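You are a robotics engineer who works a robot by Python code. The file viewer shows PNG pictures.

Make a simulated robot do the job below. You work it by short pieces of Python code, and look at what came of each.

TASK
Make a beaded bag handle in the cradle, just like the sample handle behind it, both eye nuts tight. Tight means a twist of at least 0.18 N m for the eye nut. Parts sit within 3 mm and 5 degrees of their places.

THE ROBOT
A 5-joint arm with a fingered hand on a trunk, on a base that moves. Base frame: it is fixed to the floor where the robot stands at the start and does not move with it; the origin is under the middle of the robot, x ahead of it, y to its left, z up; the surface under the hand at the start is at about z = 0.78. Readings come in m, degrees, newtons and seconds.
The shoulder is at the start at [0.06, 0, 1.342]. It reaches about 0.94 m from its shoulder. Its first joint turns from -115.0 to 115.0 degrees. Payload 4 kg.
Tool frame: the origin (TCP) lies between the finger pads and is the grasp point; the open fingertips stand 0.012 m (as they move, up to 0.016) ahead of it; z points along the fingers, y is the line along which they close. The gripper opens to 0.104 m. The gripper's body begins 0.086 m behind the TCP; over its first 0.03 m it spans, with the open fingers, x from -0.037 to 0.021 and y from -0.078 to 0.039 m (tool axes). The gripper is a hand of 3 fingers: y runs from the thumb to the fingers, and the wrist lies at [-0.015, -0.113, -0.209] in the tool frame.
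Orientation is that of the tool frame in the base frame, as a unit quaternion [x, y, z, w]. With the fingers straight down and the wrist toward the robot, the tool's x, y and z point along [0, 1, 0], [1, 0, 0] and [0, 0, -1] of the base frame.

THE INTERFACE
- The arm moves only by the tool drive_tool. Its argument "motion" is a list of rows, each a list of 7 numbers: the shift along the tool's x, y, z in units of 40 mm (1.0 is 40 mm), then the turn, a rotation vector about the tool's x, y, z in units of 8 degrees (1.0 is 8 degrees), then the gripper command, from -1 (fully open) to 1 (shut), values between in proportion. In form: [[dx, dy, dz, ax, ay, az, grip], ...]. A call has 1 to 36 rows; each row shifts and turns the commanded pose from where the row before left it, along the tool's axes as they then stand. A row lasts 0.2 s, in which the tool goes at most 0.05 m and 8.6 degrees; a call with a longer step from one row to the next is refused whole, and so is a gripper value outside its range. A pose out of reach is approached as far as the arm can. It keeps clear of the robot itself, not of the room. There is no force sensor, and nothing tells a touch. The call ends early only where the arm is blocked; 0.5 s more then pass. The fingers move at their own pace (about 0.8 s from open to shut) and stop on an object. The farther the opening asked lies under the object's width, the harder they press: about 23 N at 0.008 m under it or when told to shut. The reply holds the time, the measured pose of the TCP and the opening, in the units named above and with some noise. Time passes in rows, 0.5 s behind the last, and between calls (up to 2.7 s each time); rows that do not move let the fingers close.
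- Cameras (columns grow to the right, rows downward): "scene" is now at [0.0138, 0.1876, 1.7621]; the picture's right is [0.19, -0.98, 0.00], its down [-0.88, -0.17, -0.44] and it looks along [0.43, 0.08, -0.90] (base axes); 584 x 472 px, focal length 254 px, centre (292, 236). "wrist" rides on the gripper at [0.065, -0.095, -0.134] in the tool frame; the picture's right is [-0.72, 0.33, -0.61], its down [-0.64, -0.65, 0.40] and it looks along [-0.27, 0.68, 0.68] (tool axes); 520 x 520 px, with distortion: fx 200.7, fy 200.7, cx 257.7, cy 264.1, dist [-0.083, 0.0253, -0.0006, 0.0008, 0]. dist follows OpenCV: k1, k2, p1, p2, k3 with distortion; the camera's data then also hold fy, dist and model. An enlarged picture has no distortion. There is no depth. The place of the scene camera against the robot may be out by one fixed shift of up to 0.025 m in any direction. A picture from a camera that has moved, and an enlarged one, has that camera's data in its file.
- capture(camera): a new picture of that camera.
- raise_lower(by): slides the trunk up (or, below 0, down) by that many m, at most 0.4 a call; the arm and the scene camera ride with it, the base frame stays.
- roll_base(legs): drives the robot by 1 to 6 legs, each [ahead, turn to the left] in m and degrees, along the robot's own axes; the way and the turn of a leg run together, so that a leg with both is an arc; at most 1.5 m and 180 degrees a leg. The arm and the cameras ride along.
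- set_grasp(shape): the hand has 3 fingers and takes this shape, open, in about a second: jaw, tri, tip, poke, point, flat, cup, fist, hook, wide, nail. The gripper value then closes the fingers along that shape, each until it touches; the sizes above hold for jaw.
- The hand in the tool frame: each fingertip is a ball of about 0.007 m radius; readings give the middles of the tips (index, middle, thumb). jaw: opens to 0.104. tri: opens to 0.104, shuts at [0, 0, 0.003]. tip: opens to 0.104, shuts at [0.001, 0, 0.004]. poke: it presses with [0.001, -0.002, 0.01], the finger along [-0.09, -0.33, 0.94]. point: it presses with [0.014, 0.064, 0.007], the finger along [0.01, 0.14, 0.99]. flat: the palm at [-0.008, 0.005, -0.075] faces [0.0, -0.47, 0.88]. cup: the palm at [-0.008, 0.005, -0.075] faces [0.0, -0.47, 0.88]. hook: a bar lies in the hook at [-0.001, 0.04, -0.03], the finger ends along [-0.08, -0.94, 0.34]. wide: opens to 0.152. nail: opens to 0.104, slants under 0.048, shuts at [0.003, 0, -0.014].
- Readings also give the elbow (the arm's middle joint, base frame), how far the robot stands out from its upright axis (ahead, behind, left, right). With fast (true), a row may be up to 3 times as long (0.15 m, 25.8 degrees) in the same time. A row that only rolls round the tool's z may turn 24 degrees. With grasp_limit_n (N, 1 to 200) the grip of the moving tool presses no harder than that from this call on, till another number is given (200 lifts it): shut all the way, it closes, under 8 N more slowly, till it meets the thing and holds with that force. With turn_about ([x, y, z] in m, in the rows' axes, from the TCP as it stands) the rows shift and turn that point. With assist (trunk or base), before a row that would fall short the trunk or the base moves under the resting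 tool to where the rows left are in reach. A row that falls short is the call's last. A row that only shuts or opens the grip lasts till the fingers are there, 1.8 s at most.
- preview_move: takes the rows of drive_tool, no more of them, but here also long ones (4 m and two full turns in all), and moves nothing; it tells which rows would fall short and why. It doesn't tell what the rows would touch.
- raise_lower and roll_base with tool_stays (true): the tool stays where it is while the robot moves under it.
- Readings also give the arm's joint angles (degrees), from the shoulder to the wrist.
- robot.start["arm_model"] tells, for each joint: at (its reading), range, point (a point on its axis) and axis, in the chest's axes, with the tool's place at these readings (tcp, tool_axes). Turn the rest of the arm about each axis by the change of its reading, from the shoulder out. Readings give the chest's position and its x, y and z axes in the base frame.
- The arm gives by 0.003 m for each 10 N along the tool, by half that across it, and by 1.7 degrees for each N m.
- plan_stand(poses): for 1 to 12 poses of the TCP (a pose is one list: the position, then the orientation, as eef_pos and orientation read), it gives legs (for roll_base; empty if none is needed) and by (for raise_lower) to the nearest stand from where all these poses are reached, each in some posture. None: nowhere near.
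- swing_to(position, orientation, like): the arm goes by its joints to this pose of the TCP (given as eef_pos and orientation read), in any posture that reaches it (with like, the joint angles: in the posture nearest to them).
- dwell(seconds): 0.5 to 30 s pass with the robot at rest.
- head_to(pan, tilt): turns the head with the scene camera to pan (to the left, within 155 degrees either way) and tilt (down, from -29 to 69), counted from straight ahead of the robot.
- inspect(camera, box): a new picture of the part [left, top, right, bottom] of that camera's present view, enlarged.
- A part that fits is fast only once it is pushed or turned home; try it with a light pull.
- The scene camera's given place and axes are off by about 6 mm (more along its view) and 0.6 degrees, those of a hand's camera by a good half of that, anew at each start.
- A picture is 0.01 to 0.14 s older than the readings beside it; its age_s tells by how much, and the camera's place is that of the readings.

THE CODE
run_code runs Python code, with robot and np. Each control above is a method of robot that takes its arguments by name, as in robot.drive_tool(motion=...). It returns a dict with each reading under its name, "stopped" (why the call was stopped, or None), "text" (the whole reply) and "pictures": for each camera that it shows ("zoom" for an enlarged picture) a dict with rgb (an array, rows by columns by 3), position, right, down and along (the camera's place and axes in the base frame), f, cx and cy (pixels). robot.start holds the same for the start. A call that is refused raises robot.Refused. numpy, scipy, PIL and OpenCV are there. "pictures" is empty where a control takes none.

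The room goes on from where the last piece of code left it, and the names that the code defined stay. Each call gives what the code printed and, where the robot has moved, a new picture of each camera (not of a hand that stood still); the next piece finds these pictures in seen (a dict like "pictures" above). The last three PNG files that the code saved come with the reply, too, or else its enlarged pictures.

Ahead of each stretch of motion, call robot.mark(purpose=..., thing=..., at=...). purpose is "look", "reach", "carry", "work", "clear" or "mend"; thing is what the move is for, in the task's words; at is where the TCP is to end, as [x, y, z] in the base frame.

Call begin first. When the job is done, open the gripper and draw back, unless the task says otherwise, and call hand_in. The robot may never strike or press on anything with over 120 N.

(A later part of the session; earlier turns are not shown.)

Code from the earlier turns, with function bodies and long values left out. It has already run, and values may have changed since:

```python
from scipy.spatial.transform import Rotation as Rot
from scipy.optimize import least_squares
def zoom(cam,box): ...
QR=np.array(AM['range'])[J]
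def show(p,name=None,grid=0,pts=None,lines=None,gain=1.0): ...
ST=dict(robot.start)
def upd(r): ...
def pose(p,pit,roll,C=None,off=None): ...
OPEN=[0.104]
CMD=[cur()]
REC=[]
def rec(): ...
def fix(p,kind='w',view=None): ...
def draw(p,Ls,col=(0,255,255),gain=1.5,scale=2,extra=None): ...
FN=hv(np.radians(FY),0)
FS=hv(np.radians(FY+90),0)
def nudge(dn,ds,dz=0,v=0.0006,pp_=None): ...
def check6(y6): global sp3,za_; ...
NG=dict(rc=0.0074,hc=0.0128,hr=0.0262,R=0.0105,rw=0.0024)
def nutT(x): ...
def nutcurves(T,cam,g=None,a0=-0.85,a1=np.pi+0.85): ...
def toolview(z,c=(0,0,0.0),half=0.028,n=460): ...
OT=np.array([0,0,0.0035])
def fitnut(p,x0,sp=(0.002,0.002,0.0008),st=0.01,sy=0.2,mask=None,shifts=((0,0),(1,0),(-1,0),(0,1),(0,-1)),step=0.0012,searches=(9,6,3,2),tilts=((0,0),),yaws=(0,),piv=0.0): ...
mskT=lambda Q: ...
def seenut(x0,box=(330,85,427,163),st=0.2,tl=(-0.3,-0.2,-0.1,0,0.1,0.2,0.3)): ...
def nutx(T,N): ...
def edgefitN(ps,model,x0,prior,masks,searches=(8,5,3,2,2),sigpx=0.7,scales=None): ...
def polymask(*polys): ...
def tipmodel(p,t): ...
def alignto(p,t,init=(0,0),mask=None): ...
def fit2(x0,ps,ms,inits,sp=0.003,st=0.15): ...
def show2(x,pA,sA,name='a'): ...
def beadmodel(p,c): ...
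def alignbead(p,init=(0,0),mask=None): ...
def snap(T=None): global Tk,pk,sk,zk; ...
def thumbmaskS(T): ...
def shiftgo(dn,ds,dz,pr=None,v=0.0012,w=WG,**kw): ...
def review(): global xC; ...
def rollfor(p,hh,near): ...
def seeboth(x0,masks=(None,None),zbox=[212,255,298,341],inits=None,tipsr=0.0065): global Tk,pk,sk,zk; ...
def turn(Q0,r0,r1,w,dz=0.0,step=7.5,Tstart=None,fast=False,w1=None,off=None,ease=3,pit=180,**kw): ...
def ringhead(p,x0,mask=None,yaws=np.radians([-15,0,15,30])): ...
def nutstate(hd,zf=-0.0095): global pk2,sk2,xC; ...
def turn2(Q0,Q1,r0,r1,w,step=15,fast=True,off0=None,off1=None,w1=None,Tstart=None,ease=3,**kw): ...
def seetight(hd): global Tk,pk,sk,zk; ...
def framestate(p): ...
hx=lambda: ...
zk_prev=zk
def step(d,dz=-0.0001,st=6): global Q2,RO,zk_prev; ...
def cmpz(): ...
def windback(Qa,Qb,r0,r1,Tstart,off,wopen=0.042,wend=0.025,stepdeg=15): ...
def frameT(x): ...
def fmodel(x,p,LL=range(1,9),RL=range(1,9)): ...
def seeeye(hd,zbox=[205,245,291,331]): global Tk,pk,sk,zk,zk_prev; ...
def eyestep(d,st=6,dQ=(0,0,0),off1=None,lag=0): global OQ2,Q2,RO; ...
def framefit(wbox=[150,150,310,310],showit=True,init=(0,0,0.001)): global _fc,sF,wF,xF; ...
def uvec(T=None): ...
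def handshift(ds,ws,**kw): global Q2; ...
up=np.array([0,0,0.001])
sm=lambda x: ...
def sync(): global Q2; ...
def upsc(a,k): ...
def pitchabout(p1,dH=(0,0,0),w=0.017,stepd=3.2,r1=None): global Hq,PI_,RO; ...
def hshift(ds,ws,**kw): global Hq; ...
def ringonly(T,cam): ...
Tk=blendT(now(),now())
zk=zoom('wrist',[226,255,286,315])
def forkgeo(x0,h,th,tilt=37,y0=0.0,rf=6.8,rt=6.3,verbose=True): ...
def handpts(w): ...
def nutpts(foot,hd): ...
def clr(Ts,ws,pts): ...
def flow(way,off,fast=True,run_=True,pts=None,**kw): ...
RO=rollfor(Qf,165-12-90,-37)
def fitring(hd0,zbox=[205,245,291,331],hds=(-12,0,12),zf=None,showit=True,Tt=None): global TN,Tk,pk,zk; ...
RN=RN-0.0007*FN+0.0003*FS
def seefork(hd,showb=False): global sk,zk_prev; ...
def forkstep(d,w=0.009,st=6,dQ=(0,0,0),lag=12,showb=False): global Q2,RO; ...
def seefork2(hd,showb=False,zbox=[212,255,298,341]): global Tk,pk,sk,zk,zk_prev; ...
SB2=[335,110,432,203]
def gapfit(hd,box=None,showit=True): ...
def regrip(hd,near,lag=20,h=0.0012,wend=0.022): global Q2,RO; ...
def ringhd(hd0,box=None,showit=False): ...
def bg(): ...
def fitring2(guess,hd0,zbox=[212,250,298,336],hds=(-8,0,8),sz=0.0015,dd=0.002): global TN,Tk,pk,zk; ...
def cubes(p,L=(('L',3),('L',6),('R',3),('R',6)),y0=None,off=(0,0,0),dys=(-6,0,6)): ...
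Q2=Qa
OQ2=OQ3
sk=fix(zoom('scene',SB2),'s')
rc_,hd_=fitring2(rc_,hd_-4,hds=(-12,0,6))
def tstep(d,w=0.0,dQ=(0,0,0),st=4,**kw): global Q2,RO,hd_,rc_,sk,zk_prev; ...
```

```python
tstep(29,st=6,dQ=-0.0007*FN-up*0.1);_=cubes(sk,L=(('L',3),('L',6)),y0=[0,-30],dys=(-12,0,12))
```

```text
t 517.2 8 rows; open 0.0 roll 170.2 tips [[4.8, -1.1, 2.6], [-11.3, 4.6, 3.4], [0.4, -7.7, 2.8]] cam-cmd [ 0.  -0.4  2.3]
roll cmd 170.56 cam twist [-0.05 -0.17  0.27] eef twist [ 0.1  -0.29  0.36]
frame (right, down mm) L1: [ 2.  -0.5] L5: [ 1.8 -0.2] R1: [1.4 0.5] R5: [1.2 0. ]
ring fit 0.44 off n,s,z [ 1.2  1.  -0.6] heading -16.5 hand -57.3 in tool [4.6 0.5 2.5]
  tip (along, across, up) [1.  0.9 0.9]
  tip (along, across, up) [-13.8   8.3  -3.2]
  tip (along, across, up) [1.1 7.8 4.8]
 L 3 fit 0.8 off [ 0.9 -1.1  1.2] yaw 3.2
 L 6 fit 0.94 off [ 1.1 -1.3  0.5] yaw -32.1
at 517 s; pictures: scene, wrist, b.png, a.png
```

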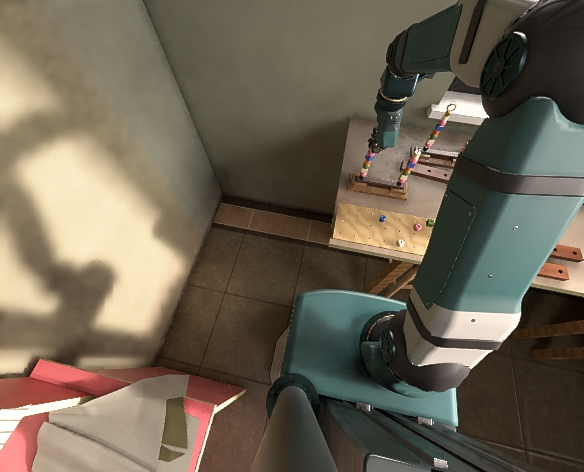

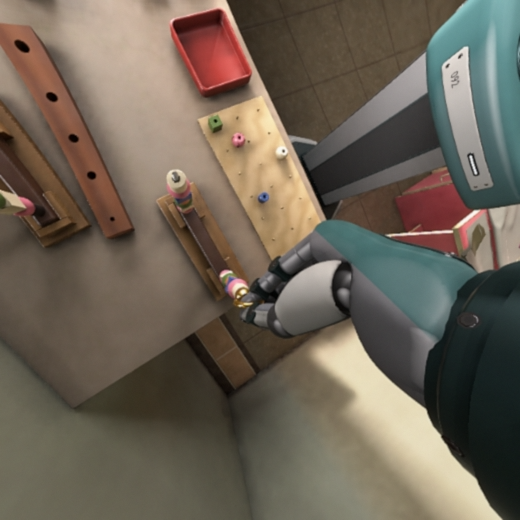

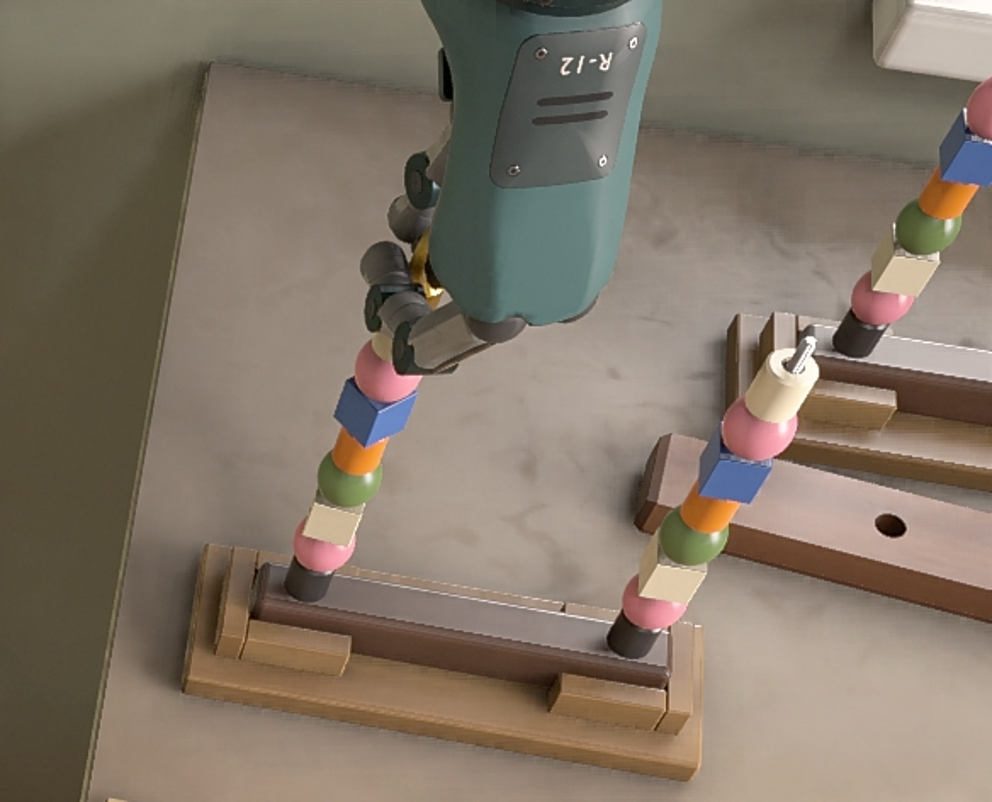

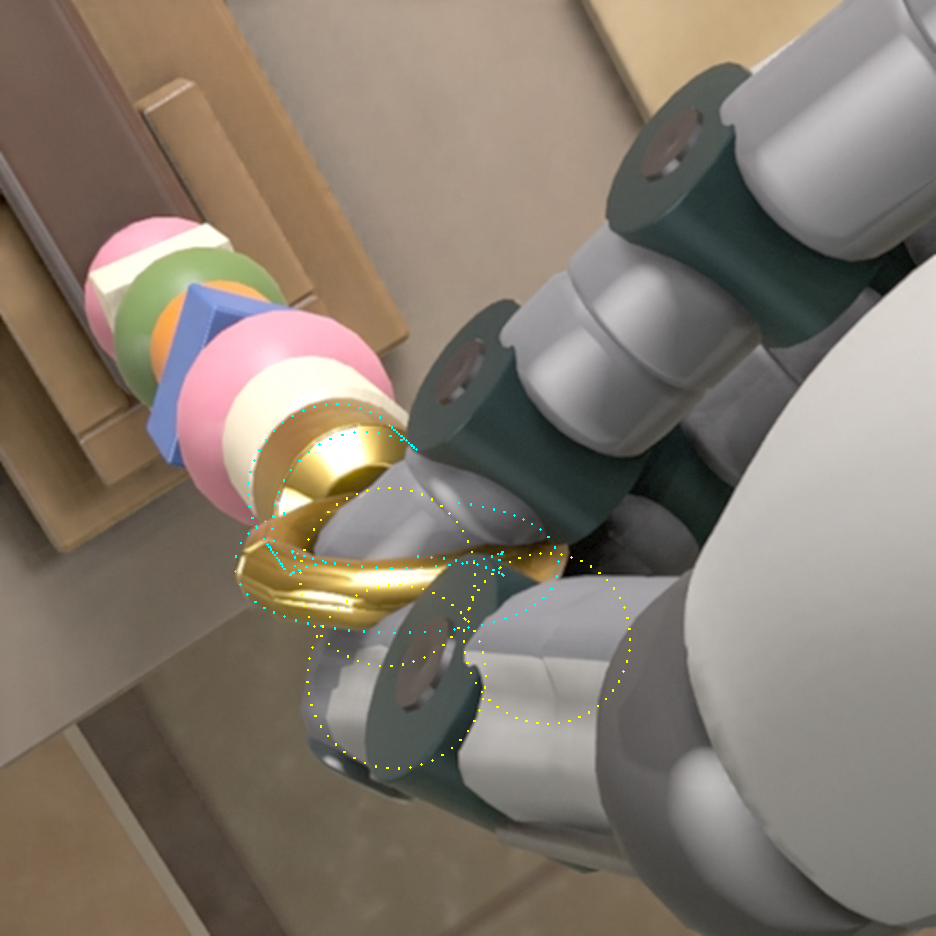

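```python
HI=np.array([0.0047,-0.0005,0.0024]);Hq=(CMD[0]@np.r_[HI,1])[:3];PI_=180
print([pose(Hq,p_,RO,off=HI)[1:] for p_ in(195,208,217)])
robot.mark(purpose='clear',thing='eye nut',at=[float(v) for v in pose(Hq,208,RO,off=HI)[0][:3,3]])
r=pitchabout(208,w=0.0,stepd=3.5)
sk=fix(zoom('scene',SB2),'s');framestate(sk);show(draw(sk,[],scale=1.7,gain=1.4),'b');rc_,hd_=fitring2(rc_,hd_,hds=(-8,0,8))
```

```text
[(array([ -8.9611,  34.9776,  81.3591,  78.6632, 170.5567]), np.True_), (array([ -8.9612,  45.3849,  65.2837,  97.3314, 170.5567]), np.True_), (array([ -8.9614,  53.9869,  52.1188, 110.8943, 170.5567]), np.True_)]
519.5 0.0 [-9.0, 44.8, 0.0, 65.9, 0.0, 96.8, 170.6] [[5.3, 0.8, 2.3], [-10.5, 5.6, 4.4], [-1.5, -6.0, 2.3]] cam-cmd [ 0.4 -1.5  2.7]
frame (right, down mm) L1: [ 2.  -0.8] L5: [ 1.6 -0.7] R1: [1.3 0. ] R5: [ 0.9 -1.3]
ring fit 0.59 off n,s,z [1.6 0.8 0.1] heading -23.6 hand -58.4 in tool [ 4.3 -0.1  2.6]
  tip (along, across, up) [ 0.3 -1.4  0. ]
  tip (along, across, up) [-15.3   4.1  -1.7]
  tip (along, across, up) [-1.4  7.9  1.7]
at 519 s; pictures: scene, wrist, b.png, a.png
```

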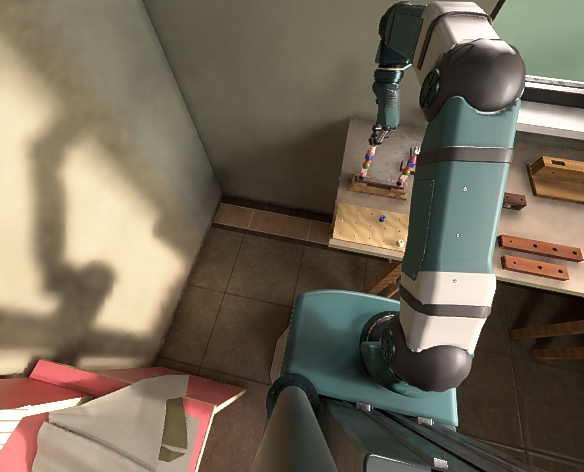

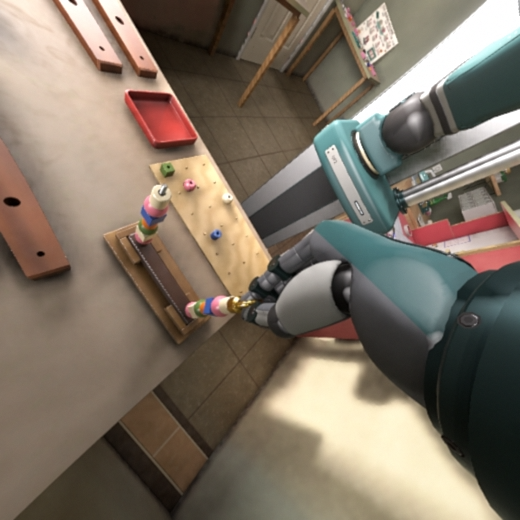

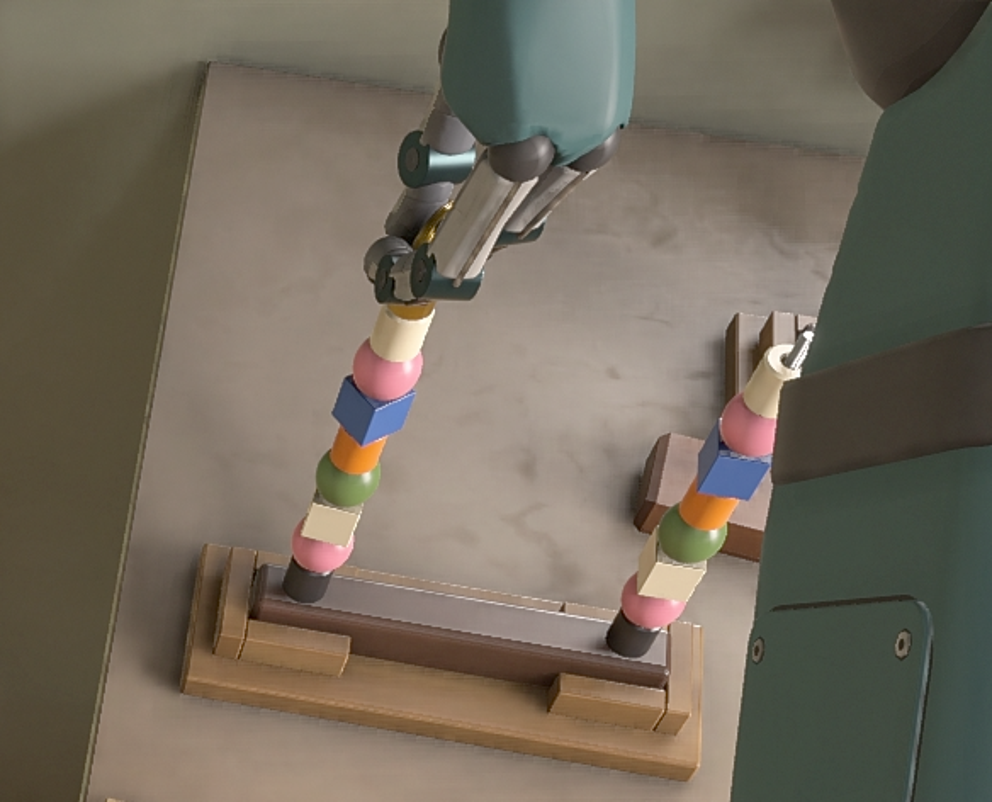

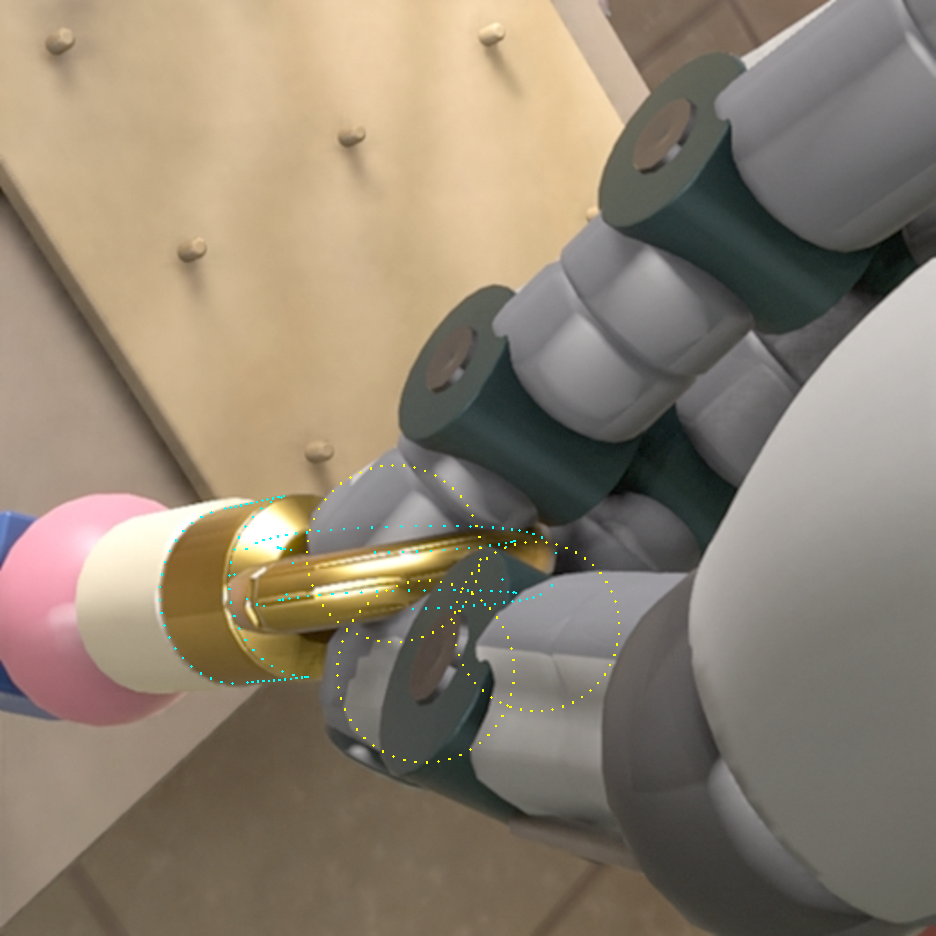

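```python
r=upd(robot.set_grasp(shape='tip'));OPEN[0]=0.104;rec();print(r['t'],r['opening'],r['fingertips'],r['eef_pos'])
sk=fix(zoom('scene',SB2),'s');framestate(sk);show(draw(sk,[],scale=1.7,gain=1.4),'b');rc_,hd_=fitring2(RN,-15,hds=(-12,0,12,24))
```

```text
520.4 0.0949 [[0.0017, 0.0527, 0.0034], [-0.0088, -0.0044, -0.0457], [0.0008, -0.055, 0.0026]] [0.5144, 0.5152, 0.9857]
frame (right, down mm) L1: [1.4 0.3] L5: [1.  1.2] R1: [0.8 0.8] R5: [0.5 0.7]
ring fit 0.68 off n,s,z [ 0.4  0.7 -0.3] heading -14.6 hand -58.4 in tool [3.7 2.  1.3]
  tip (along, across, up) [-36.3 -33.9 -10.5]
  tip (along, across, up) [-7.7  5.1 48.2]
  tip (along, across, up) [37.3 42.4  8.6]
at 520 s; pictures: scene, wrist, b.png, a.png
```

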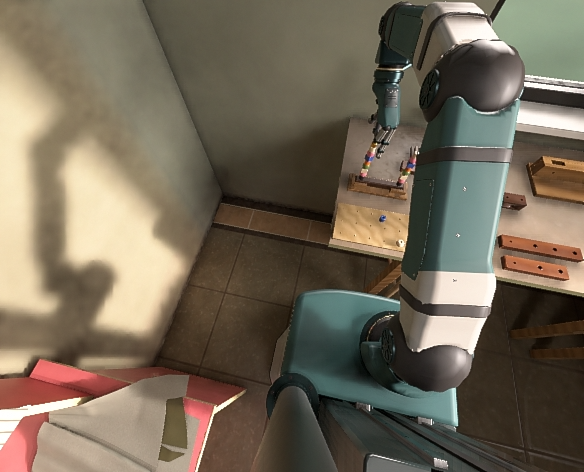

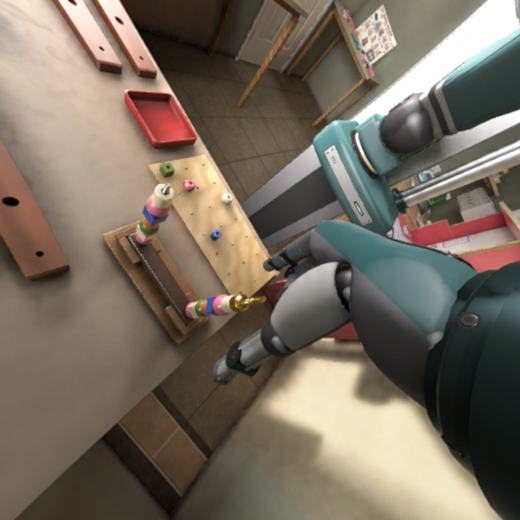

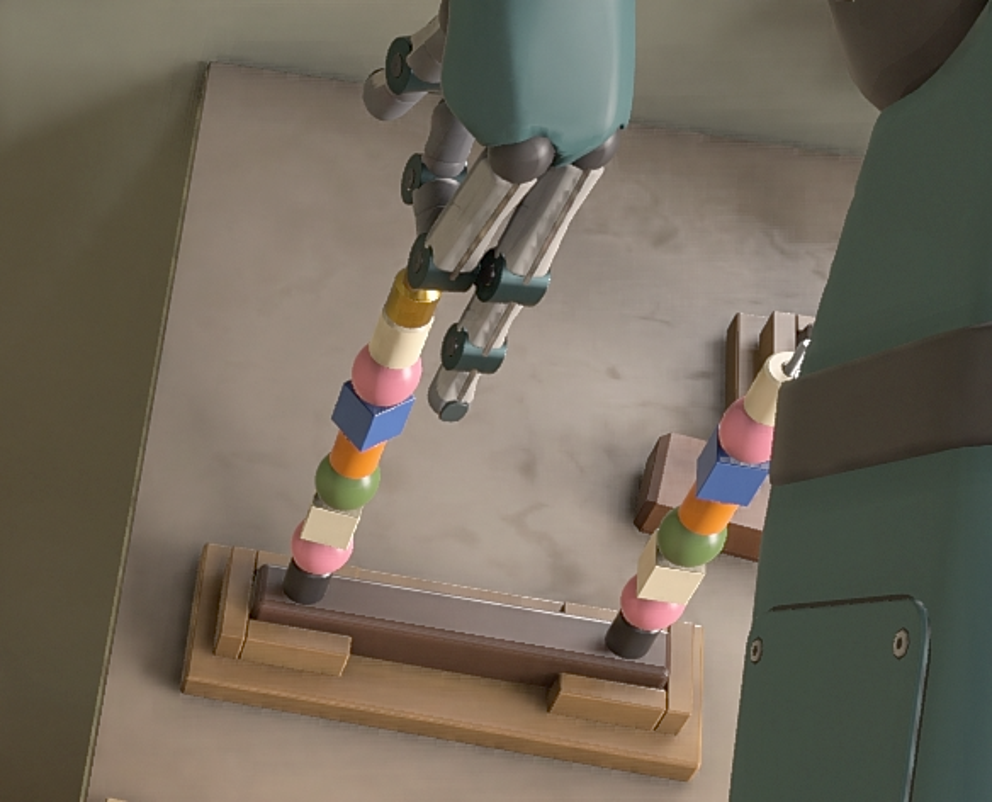

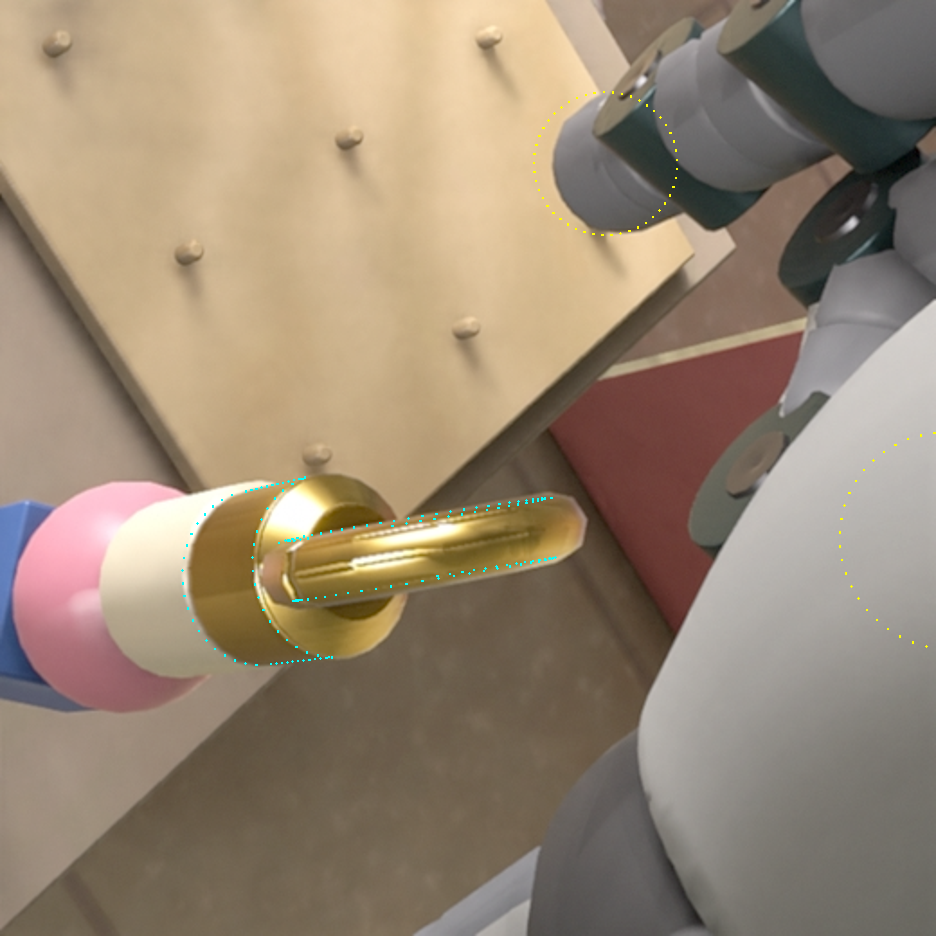

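```python
def handpts(w):
    y=6.5+w*500;P=[]
    for dy,dz in((0,0),(6.5,-5.5),(13,-11),(20,-19),(26.8,-27.6),(30,-50),(33,-81)): P.append((1.5,y+dy*(1 if dy<25 else 0.9)*(1-w*6),3.8+dz))
    for k in(0,10,20,30): P.append((0,-y-0.45*k*(1-w*6),3-0.89*k))
    P+=[(-10,-4,-47),(-10,10,-40),(-10,25,-45)]
    return np.array(P)*1e-3
RN=np.r_[rc_[:2]*0.6+RN[:2]*0.4,0.9829];ZF=RN[2]-0.0255
OQ2=np.array([0.0018,0.0055,0.005]);RO=rollfor(RN,165.4-30-90,-24);print(RO)
bias=np.array([-0.0008,0,-0.001])
way=[(*(RN+up*17),198,150,0.07),(*(RN+up*20),181,60,0.056),(*(RN+up*14.5+bias),180,RO,0.048)]
robot.mark(purpose='reach',thing='eye nut',at=[float(v) for v in pose(RN,180,RO,off=OQ2)[0][:3,3]])
r=flow(way,OQ2,pts=nutpts(RN-up*25.5,165),v=0.02,w=13,blend=0.015,acc=0.006,vend=0.004)
Q2=RN+up*14.5+bias
sk=fix(zoom('scene',SB2),'s');framestate(sk);show(draw(sk,[],scale=1.7,gain=1.4),'b');rc_,hd_=fitring2(RN,165,hds=(-6,0,6),sz=0.0004,zbox=[205,245,291,331])
```

```text
-23.390500292535908
20 rows every row is in reach
fingertips at the last pose, [0.01 0.06 0.21 0.47 0.98 1.37 0.93]
clear mm [27. 31. 25. 21. 21. 20. 18. 15. 11.  8.  6.  4.  3.  2.  3.  5.  6.  7.  8.  8.]
524.8 0.0488 [0.5151, 0.5094, 1.0042] [-7.4, 36.2, 0.0, 76.2, 0.0, 67.9, -23.3] [[0.7, 31.0, 4.6], [-8.2, -3.7, -46.9], [0.1, -33.0, 3.2]] cam-cmd [1.7 1.4 0.8]
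frame (right, down mm) L1: [1.6 0. ] L5: [1.  1.3] R1: [0.9 0.8] R5: [0.5 0.7]
ring fit 0.57 off n,s,z [ 0.2 -0.2  0. ] heading 163.9 hand 135.0 in tool [ 1.  13.4 16.8]
  tip (along, across, up) [-10.6 -18.6  -1. ]
  tip (along, across, up) [-20.4 -17.4  60.9]
  tip (along, across, up) [13.  25.5 38.9]
at 525 s; pictures: scene, wrist, b.png, a.png
```

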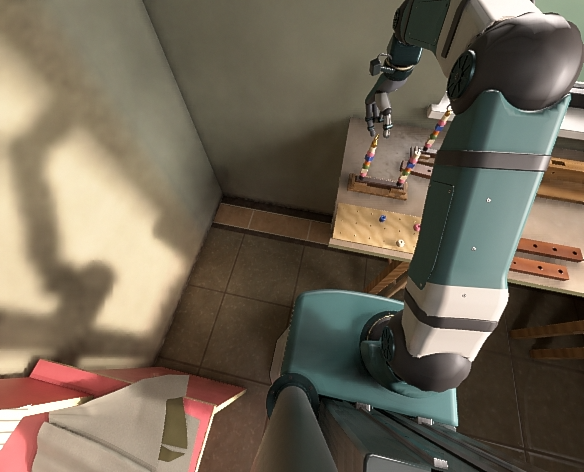

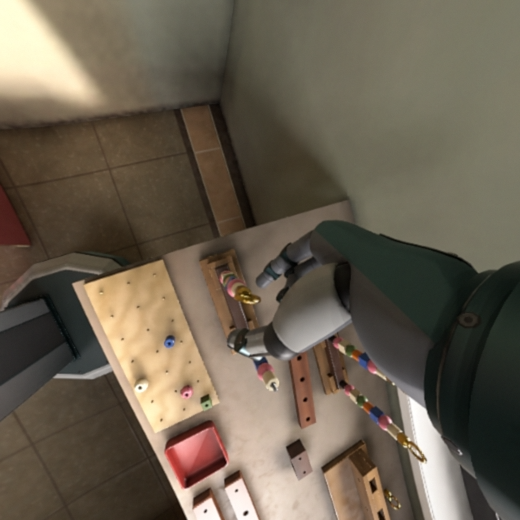

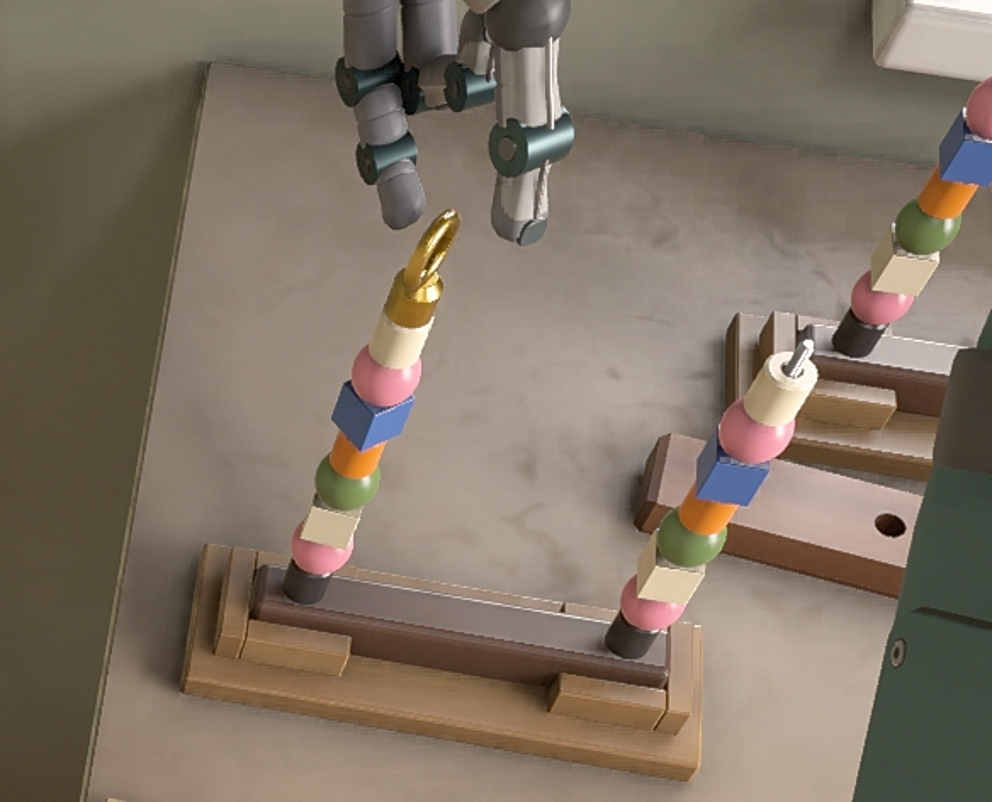

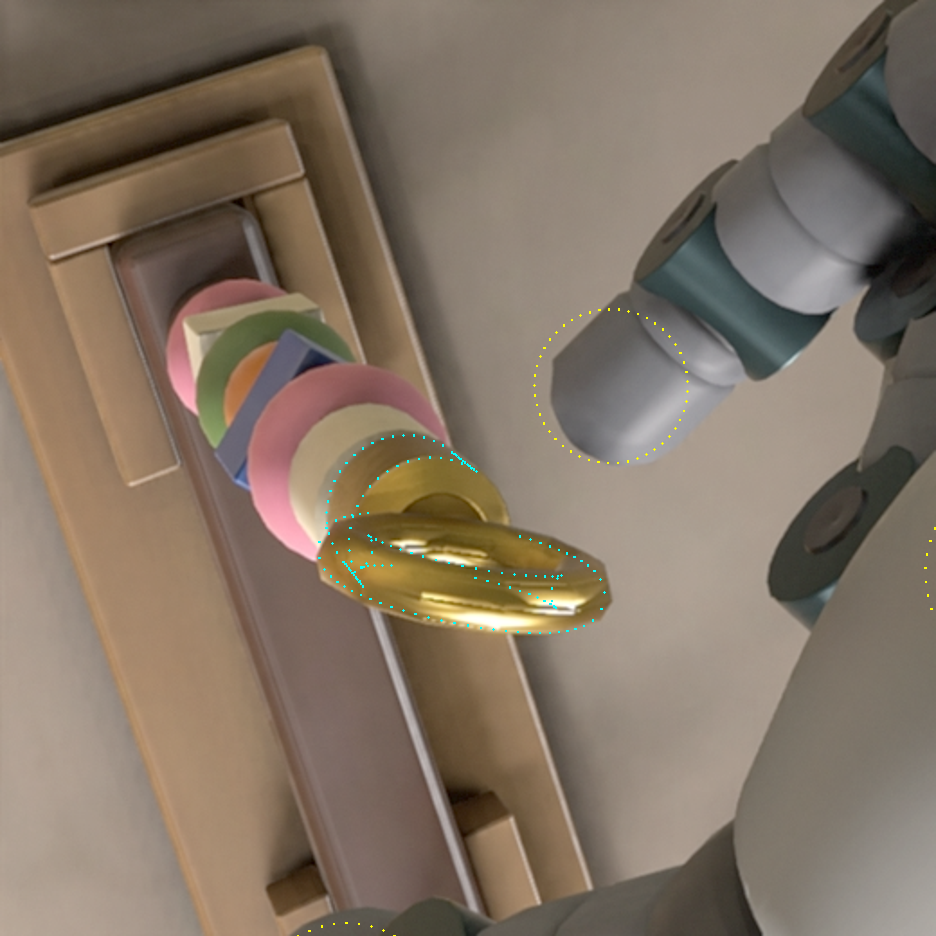

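```python
def xvec():
    x=CMD[0][:3,0].copy();x[2]=0;return x/np.linalg.norm(x)
def enter(rc,w0=0.048,lim=4,dx=0.0):
    rt=(np.linalg.inv(Tk)@np.r_[rc,1])[:3];dv=Tk[:3,:3]@(rt-OQ2)+xvec()*dx;print('move',(dv*1e3).round(1))
    fr=np.array([0.12,0.3,0.5,0.68,0.84,0.95,1,1]);fh=np.minimum(1,fr*2)
    return handshift([np.r_[dv[:2]*b,dv[2]*a] for a,b in zip(fr,fh)],[w0*(1-a) for a in fr],grasp_limit_n=lim)
robot.mark(purpose='work',thing='eye nut',at=[float(v) for v in pose(RN,180,RO,off=OQ2)[0][:3,3]])
r=enter(rc_,dx=0.0016)
sk=fix(zoom('scene',SB2),'s');framestate(sk);show(draw(sk,[],scale=1.7,gain=1.4),'b');rc_,hd_=fitring2(RN,165,hds=(-8,0,8))
```

```text
move [ -1.1  -0.  -14.1]
527.0 0.0028 [0.5137, 0.5107, 0.9911] [[1.2, 9.3, 5.3], [-8.7, -2.5, -50.4], [0.6, -12.9, 3.8]] cam-cmd [1.2 1.2 2.7]
frame (right, down mm) L1: [2.2 1.1] L5: [1.5 4.6] R1: [1.4 2.2] R5: [1.3 4.2]
ring fit 0.42 off n,s,z [-1.9 -0.   0.1] heading 165.7 hand 135.0 in tool [1.3 5.1 6.9]
  tip (along, across, up) [-2.3 -3.6 -1.3]
  tip (along, across, up) [-23.1 -19.   50.4]
  tip (along, across, up) [ 5.8 11.2 13.2]
at 527 s; pictures: scene, wrist, b.png, a.png
```

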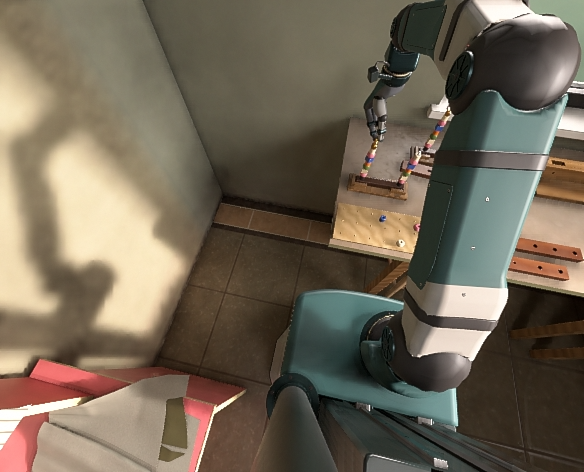

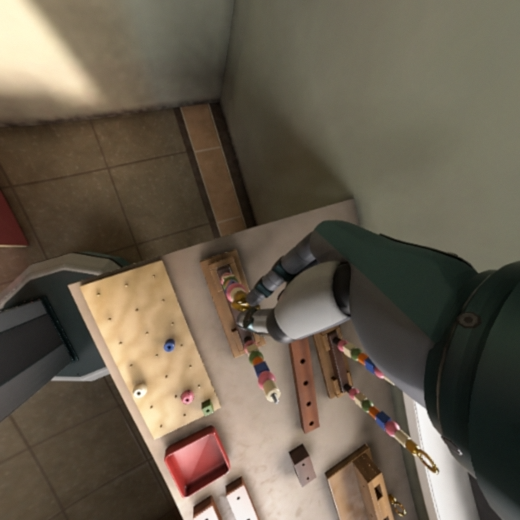

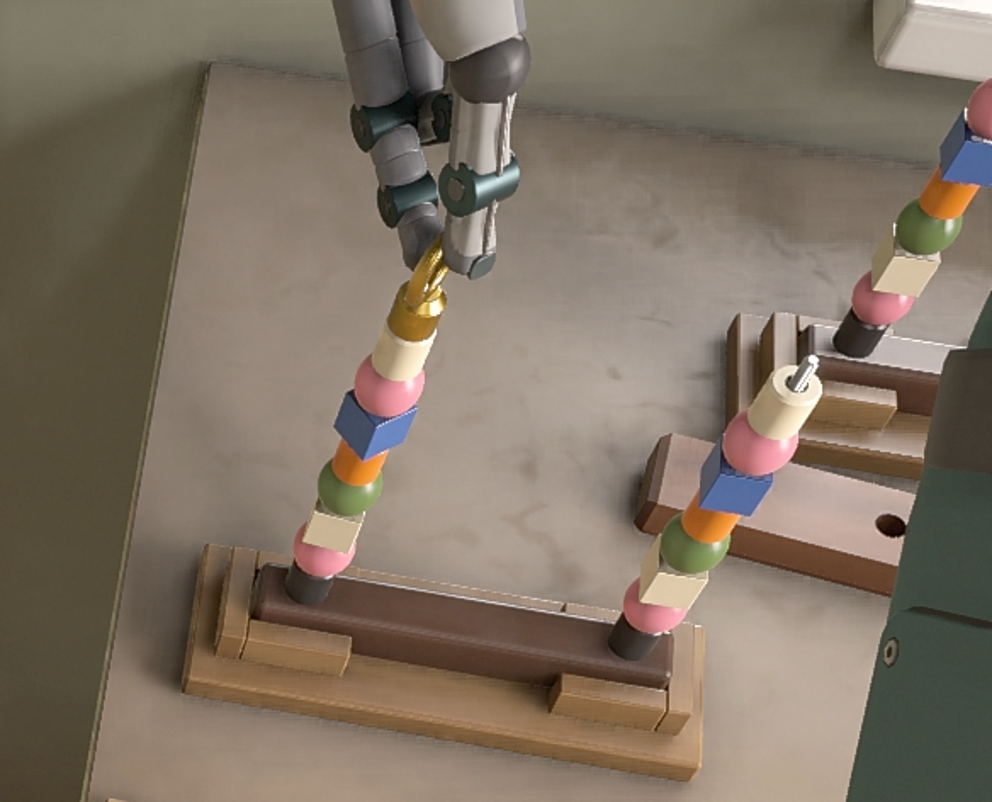

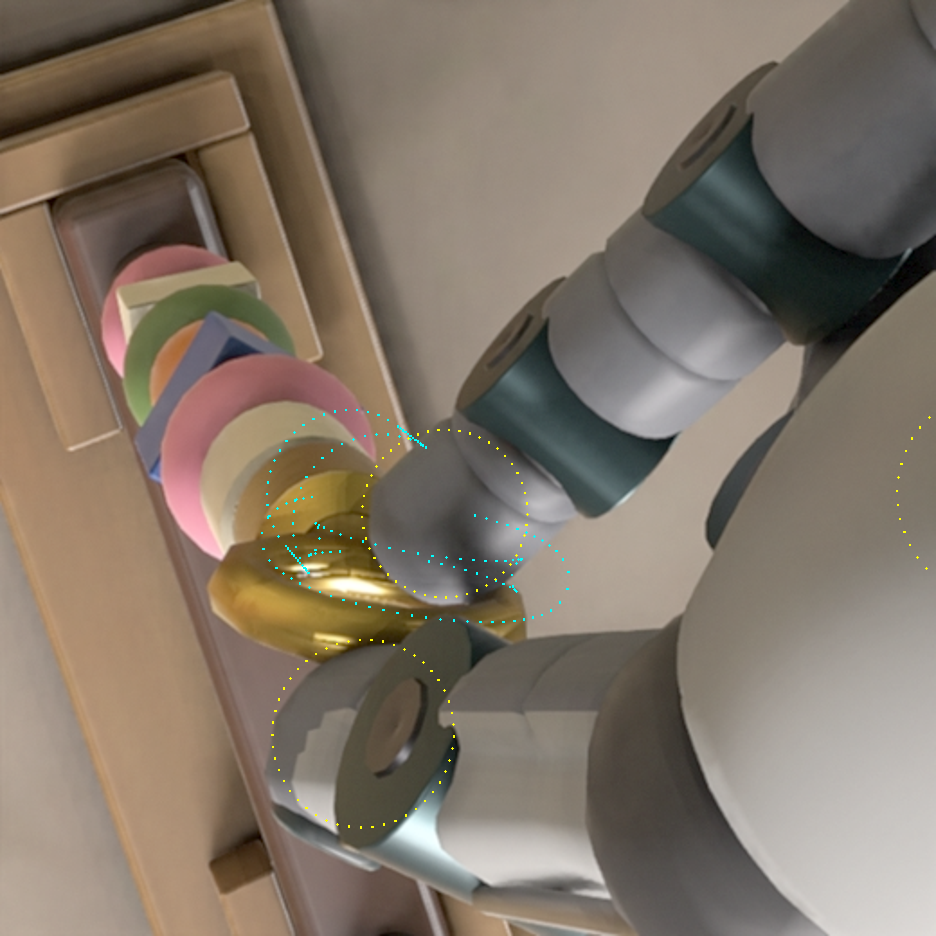

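```python
import inspect as _i
print(RO,Q2,OQ2,RN,SB2,ST['joint angles'],ST['fingertips'],ST['opening'])
sk=fix(zoom('scene',SB2),'s');framestate(sk)
zk=zoom('wrist',[202,240,308,346])
from PIL import Image
Image.fromarray(sk['rgb']).resize((1000,int(1000*sk['rgb'].shape[0]/sk['rgb'].shape[1])),Image.LANCZOS).save('s.png')
Image.fromarray(zk['rgb']).resize((1000,1000),Image.LANCZOS).save('w.png')
Image.fromarray(robot.capture(camera='scene')['pictures']['scene']['rgb']).resize((1168,944),Image.LANCZOS).save('f.png')
```

```text
-23.390500292535908 [0.5138 0.5109 0.9823] [0.0018 0.0055 0.005 ] [0.5158 0.5109 0.9829] [335, 110, 432, 203] [-7.4, 36.6, 0.0, 77.7, 0.0, 65.9, -23.2] [[0.0012, 0.0093, 0.0053], [-0.0087, -0.0025, -0.0504], [0.0006, -0.0129, 0.0038]] 0.0028
frame (right, down mm) L1: [2.3 1. ] L5: [1.5 4.6] R1: [1.4 2.1] R5: [1.3 4.2]
at 527 s; pictures: s.png, w.png, f.png
```

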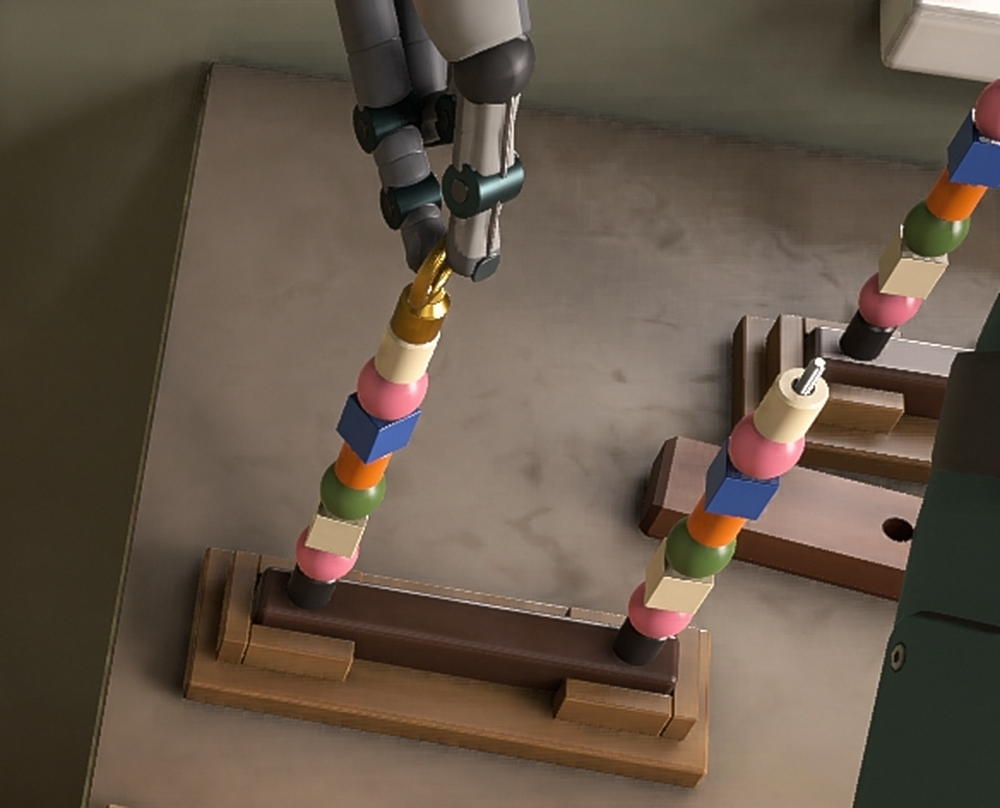

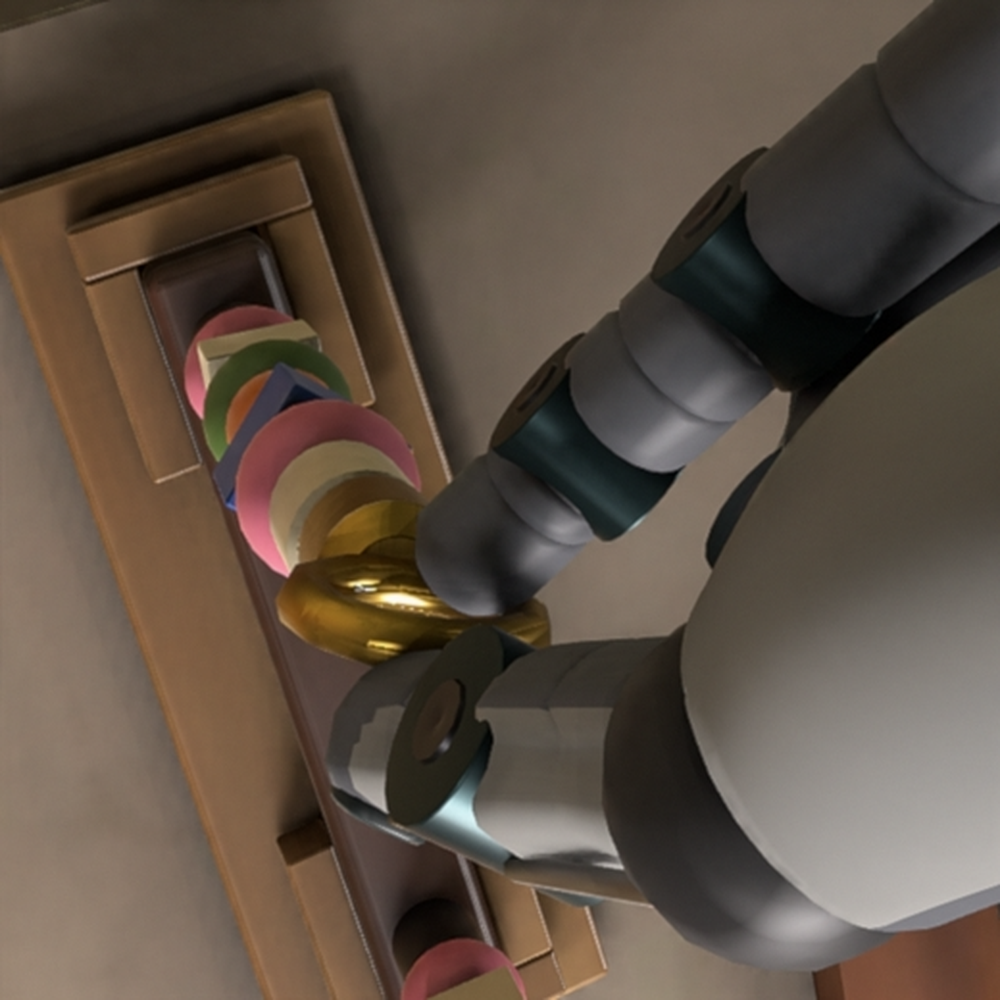

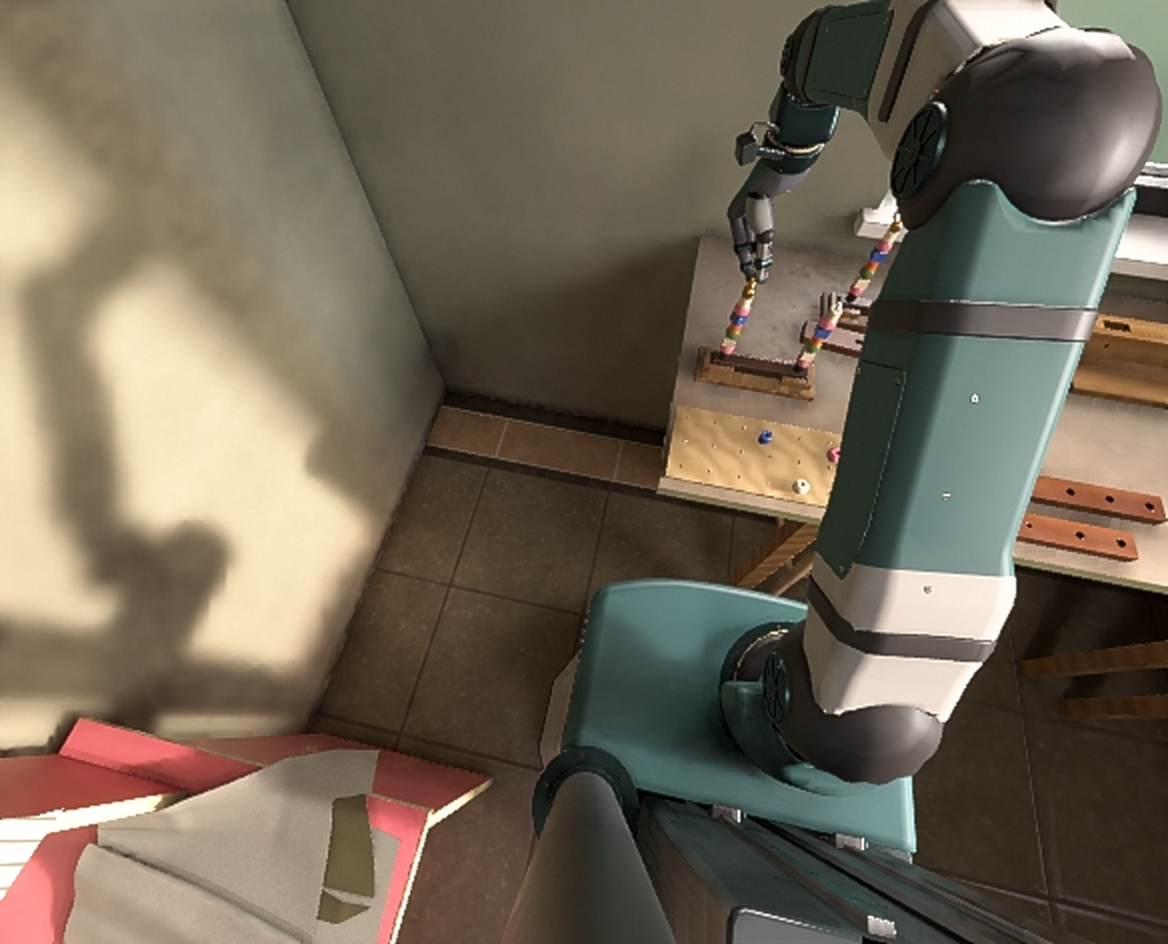

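```python
for g in (-0.004,-0.007):
    rc_,hd_=fitring2(RN+FN*g+up*0.5,165,hds=(-8,0,8))
print(ST['fingertips'],NG)
```

```text
ring fit 0.48 off n,s,z [-6.4 -1.8  0.4] heading 165.6 hand 135.0 in tool [2.1 1.2 9.5]
  tip (along, across, up) [-5.3 -7.3 -1.7]
  tip (along, across, up) [-27.2 -23.4  49.3]
  tip (along, across, up) [ 2.4  7.4 13.1]
ring fit 0.53 off n,s,z [-8.8  2.4  1.5] heading 175.7 hand 135.0 in tool [6.9 0.5 8.5]
  tip (along, across, up) [-10.   -3.   -3.1]
  tip (along, across, up) [-34.9 -15.7  47.5]
  tip (along, across, up) [ 0.   9.8 12. ]
[[0.0012, 0.0093, 0.0053], [-0.0087, -0.0025, -0.0504], [0.0006, -0.0129, 0.0038]] {'rc': 0.0077, 'hc': 0.012, 'hr': 0.0255, 'R': 0.0106, 'rw': 0.0024}
at 527 s; pictures: a.png
```

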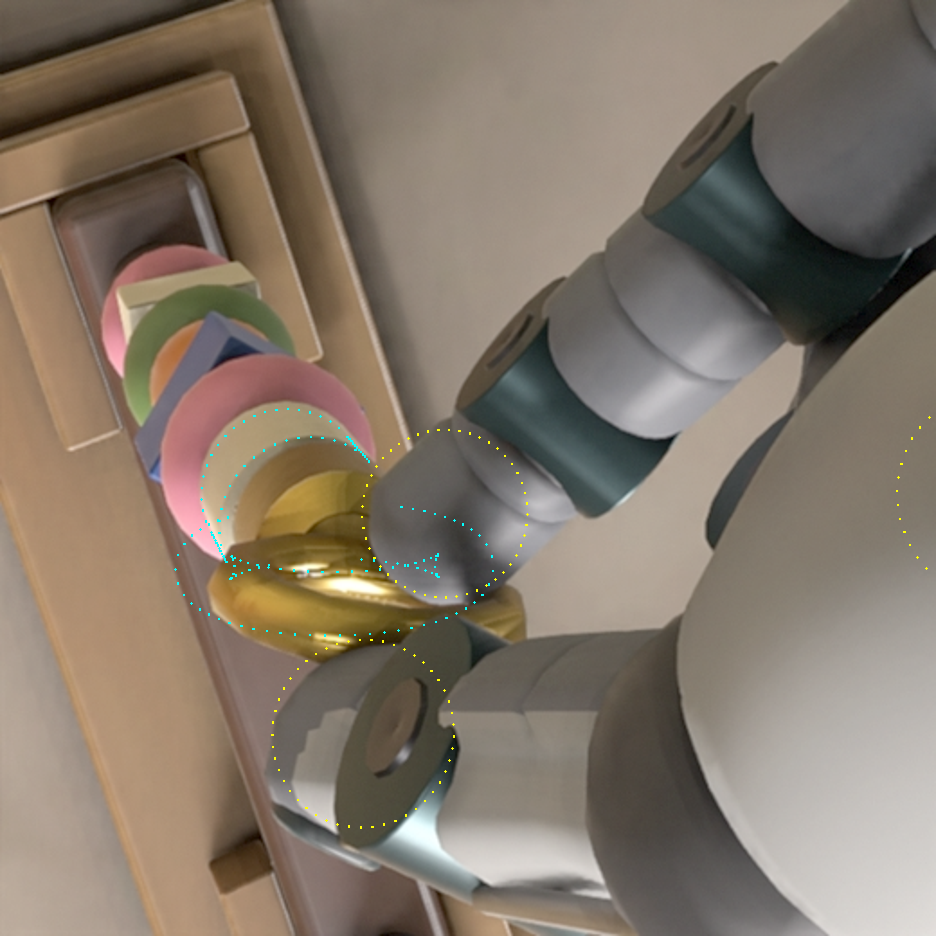

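```python
print(OT,QR)
rc_,hd_=fitring2(RN+FN*-0.004+up*0.5,165,hds=(-8,0,8))
def rollfor2(p,hh,pit,near=0,off=None):
    off=OT if off is None else off
    def f(v):
        T=pose(p,pit,v[0],off=off)[0];return [(np.degrees(np.arctan2(T[1,1],T[0,1]))-hh+180)%360-180]
    return least_squares(f,[near]).x[0]
for hh in (65,60,55,45,30,15,0,-15,-30,-40):
    r_=rollfor2(RN,hh,134);T,q,ok=pose(RN,134,r_,off=OT)
    print(hh,round(r_,1),ok,q.round(0),'alpha',np.degrees(np.arcsin(-T[2,1])).round(1),'side',np.degrees(np.arcsin(T[2,0])).round(1))
```

```text
[0.     0.     0.0035] [[-112.  112.]
 [ -18.  155.]
 [   2.  147.]
 [-115.  115.]
 [-172.  172.]]
ring fit 0.47 off n,s,z [-6.3 -1.7  1.3] heading 156.6 hand 135.0 in tool [2.2 0.7 8.7]
  tip (along, across, up) [-4.1 -7.9 -2.6]
  tip (along, across, up) [-22.9 -27.4  48.4]
  tip (along, across, up) [ 1.3  7.7 12.2]
65 -54.7 True [-10.  14. 123.  -3. -55.] alpha 5.0 side -36.0
60 -47.9 True [ -9.  14. 123.  -3. -48.] alpha 1.9 side -32.3
55 -41.3 True [ -9.  14. 122.  -3. -41.] alpha -0.8 side -28.3
45 -28.8 True [ -8.  14. 122.  -2. -29.] alpha -4.9 side -20.3
30 -11.2 True [ -7.  14. 122.  -2. -11.] alpha -8.4 side -8.1
15 5.9 True [ -5.  14. 123.  -3.   6.] alpha -8.8 side 4.2
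0 23.5 True [ -4.  14. 124.  -4.  24.] alpha -6.3 side 16.7
-15 42.8 True [ -4.  14. 126.  -6.  43.] alpha -0.2 side 29.2
-30 65.2 True [ -3.  14. 129.  -8.  65.] alpha 10.2 side 40.8
-40 82.7 True [ -3.  14. 130. -10.  83.] alpha 20.2 side 45.5
at 527 s; pictures: a.png
```

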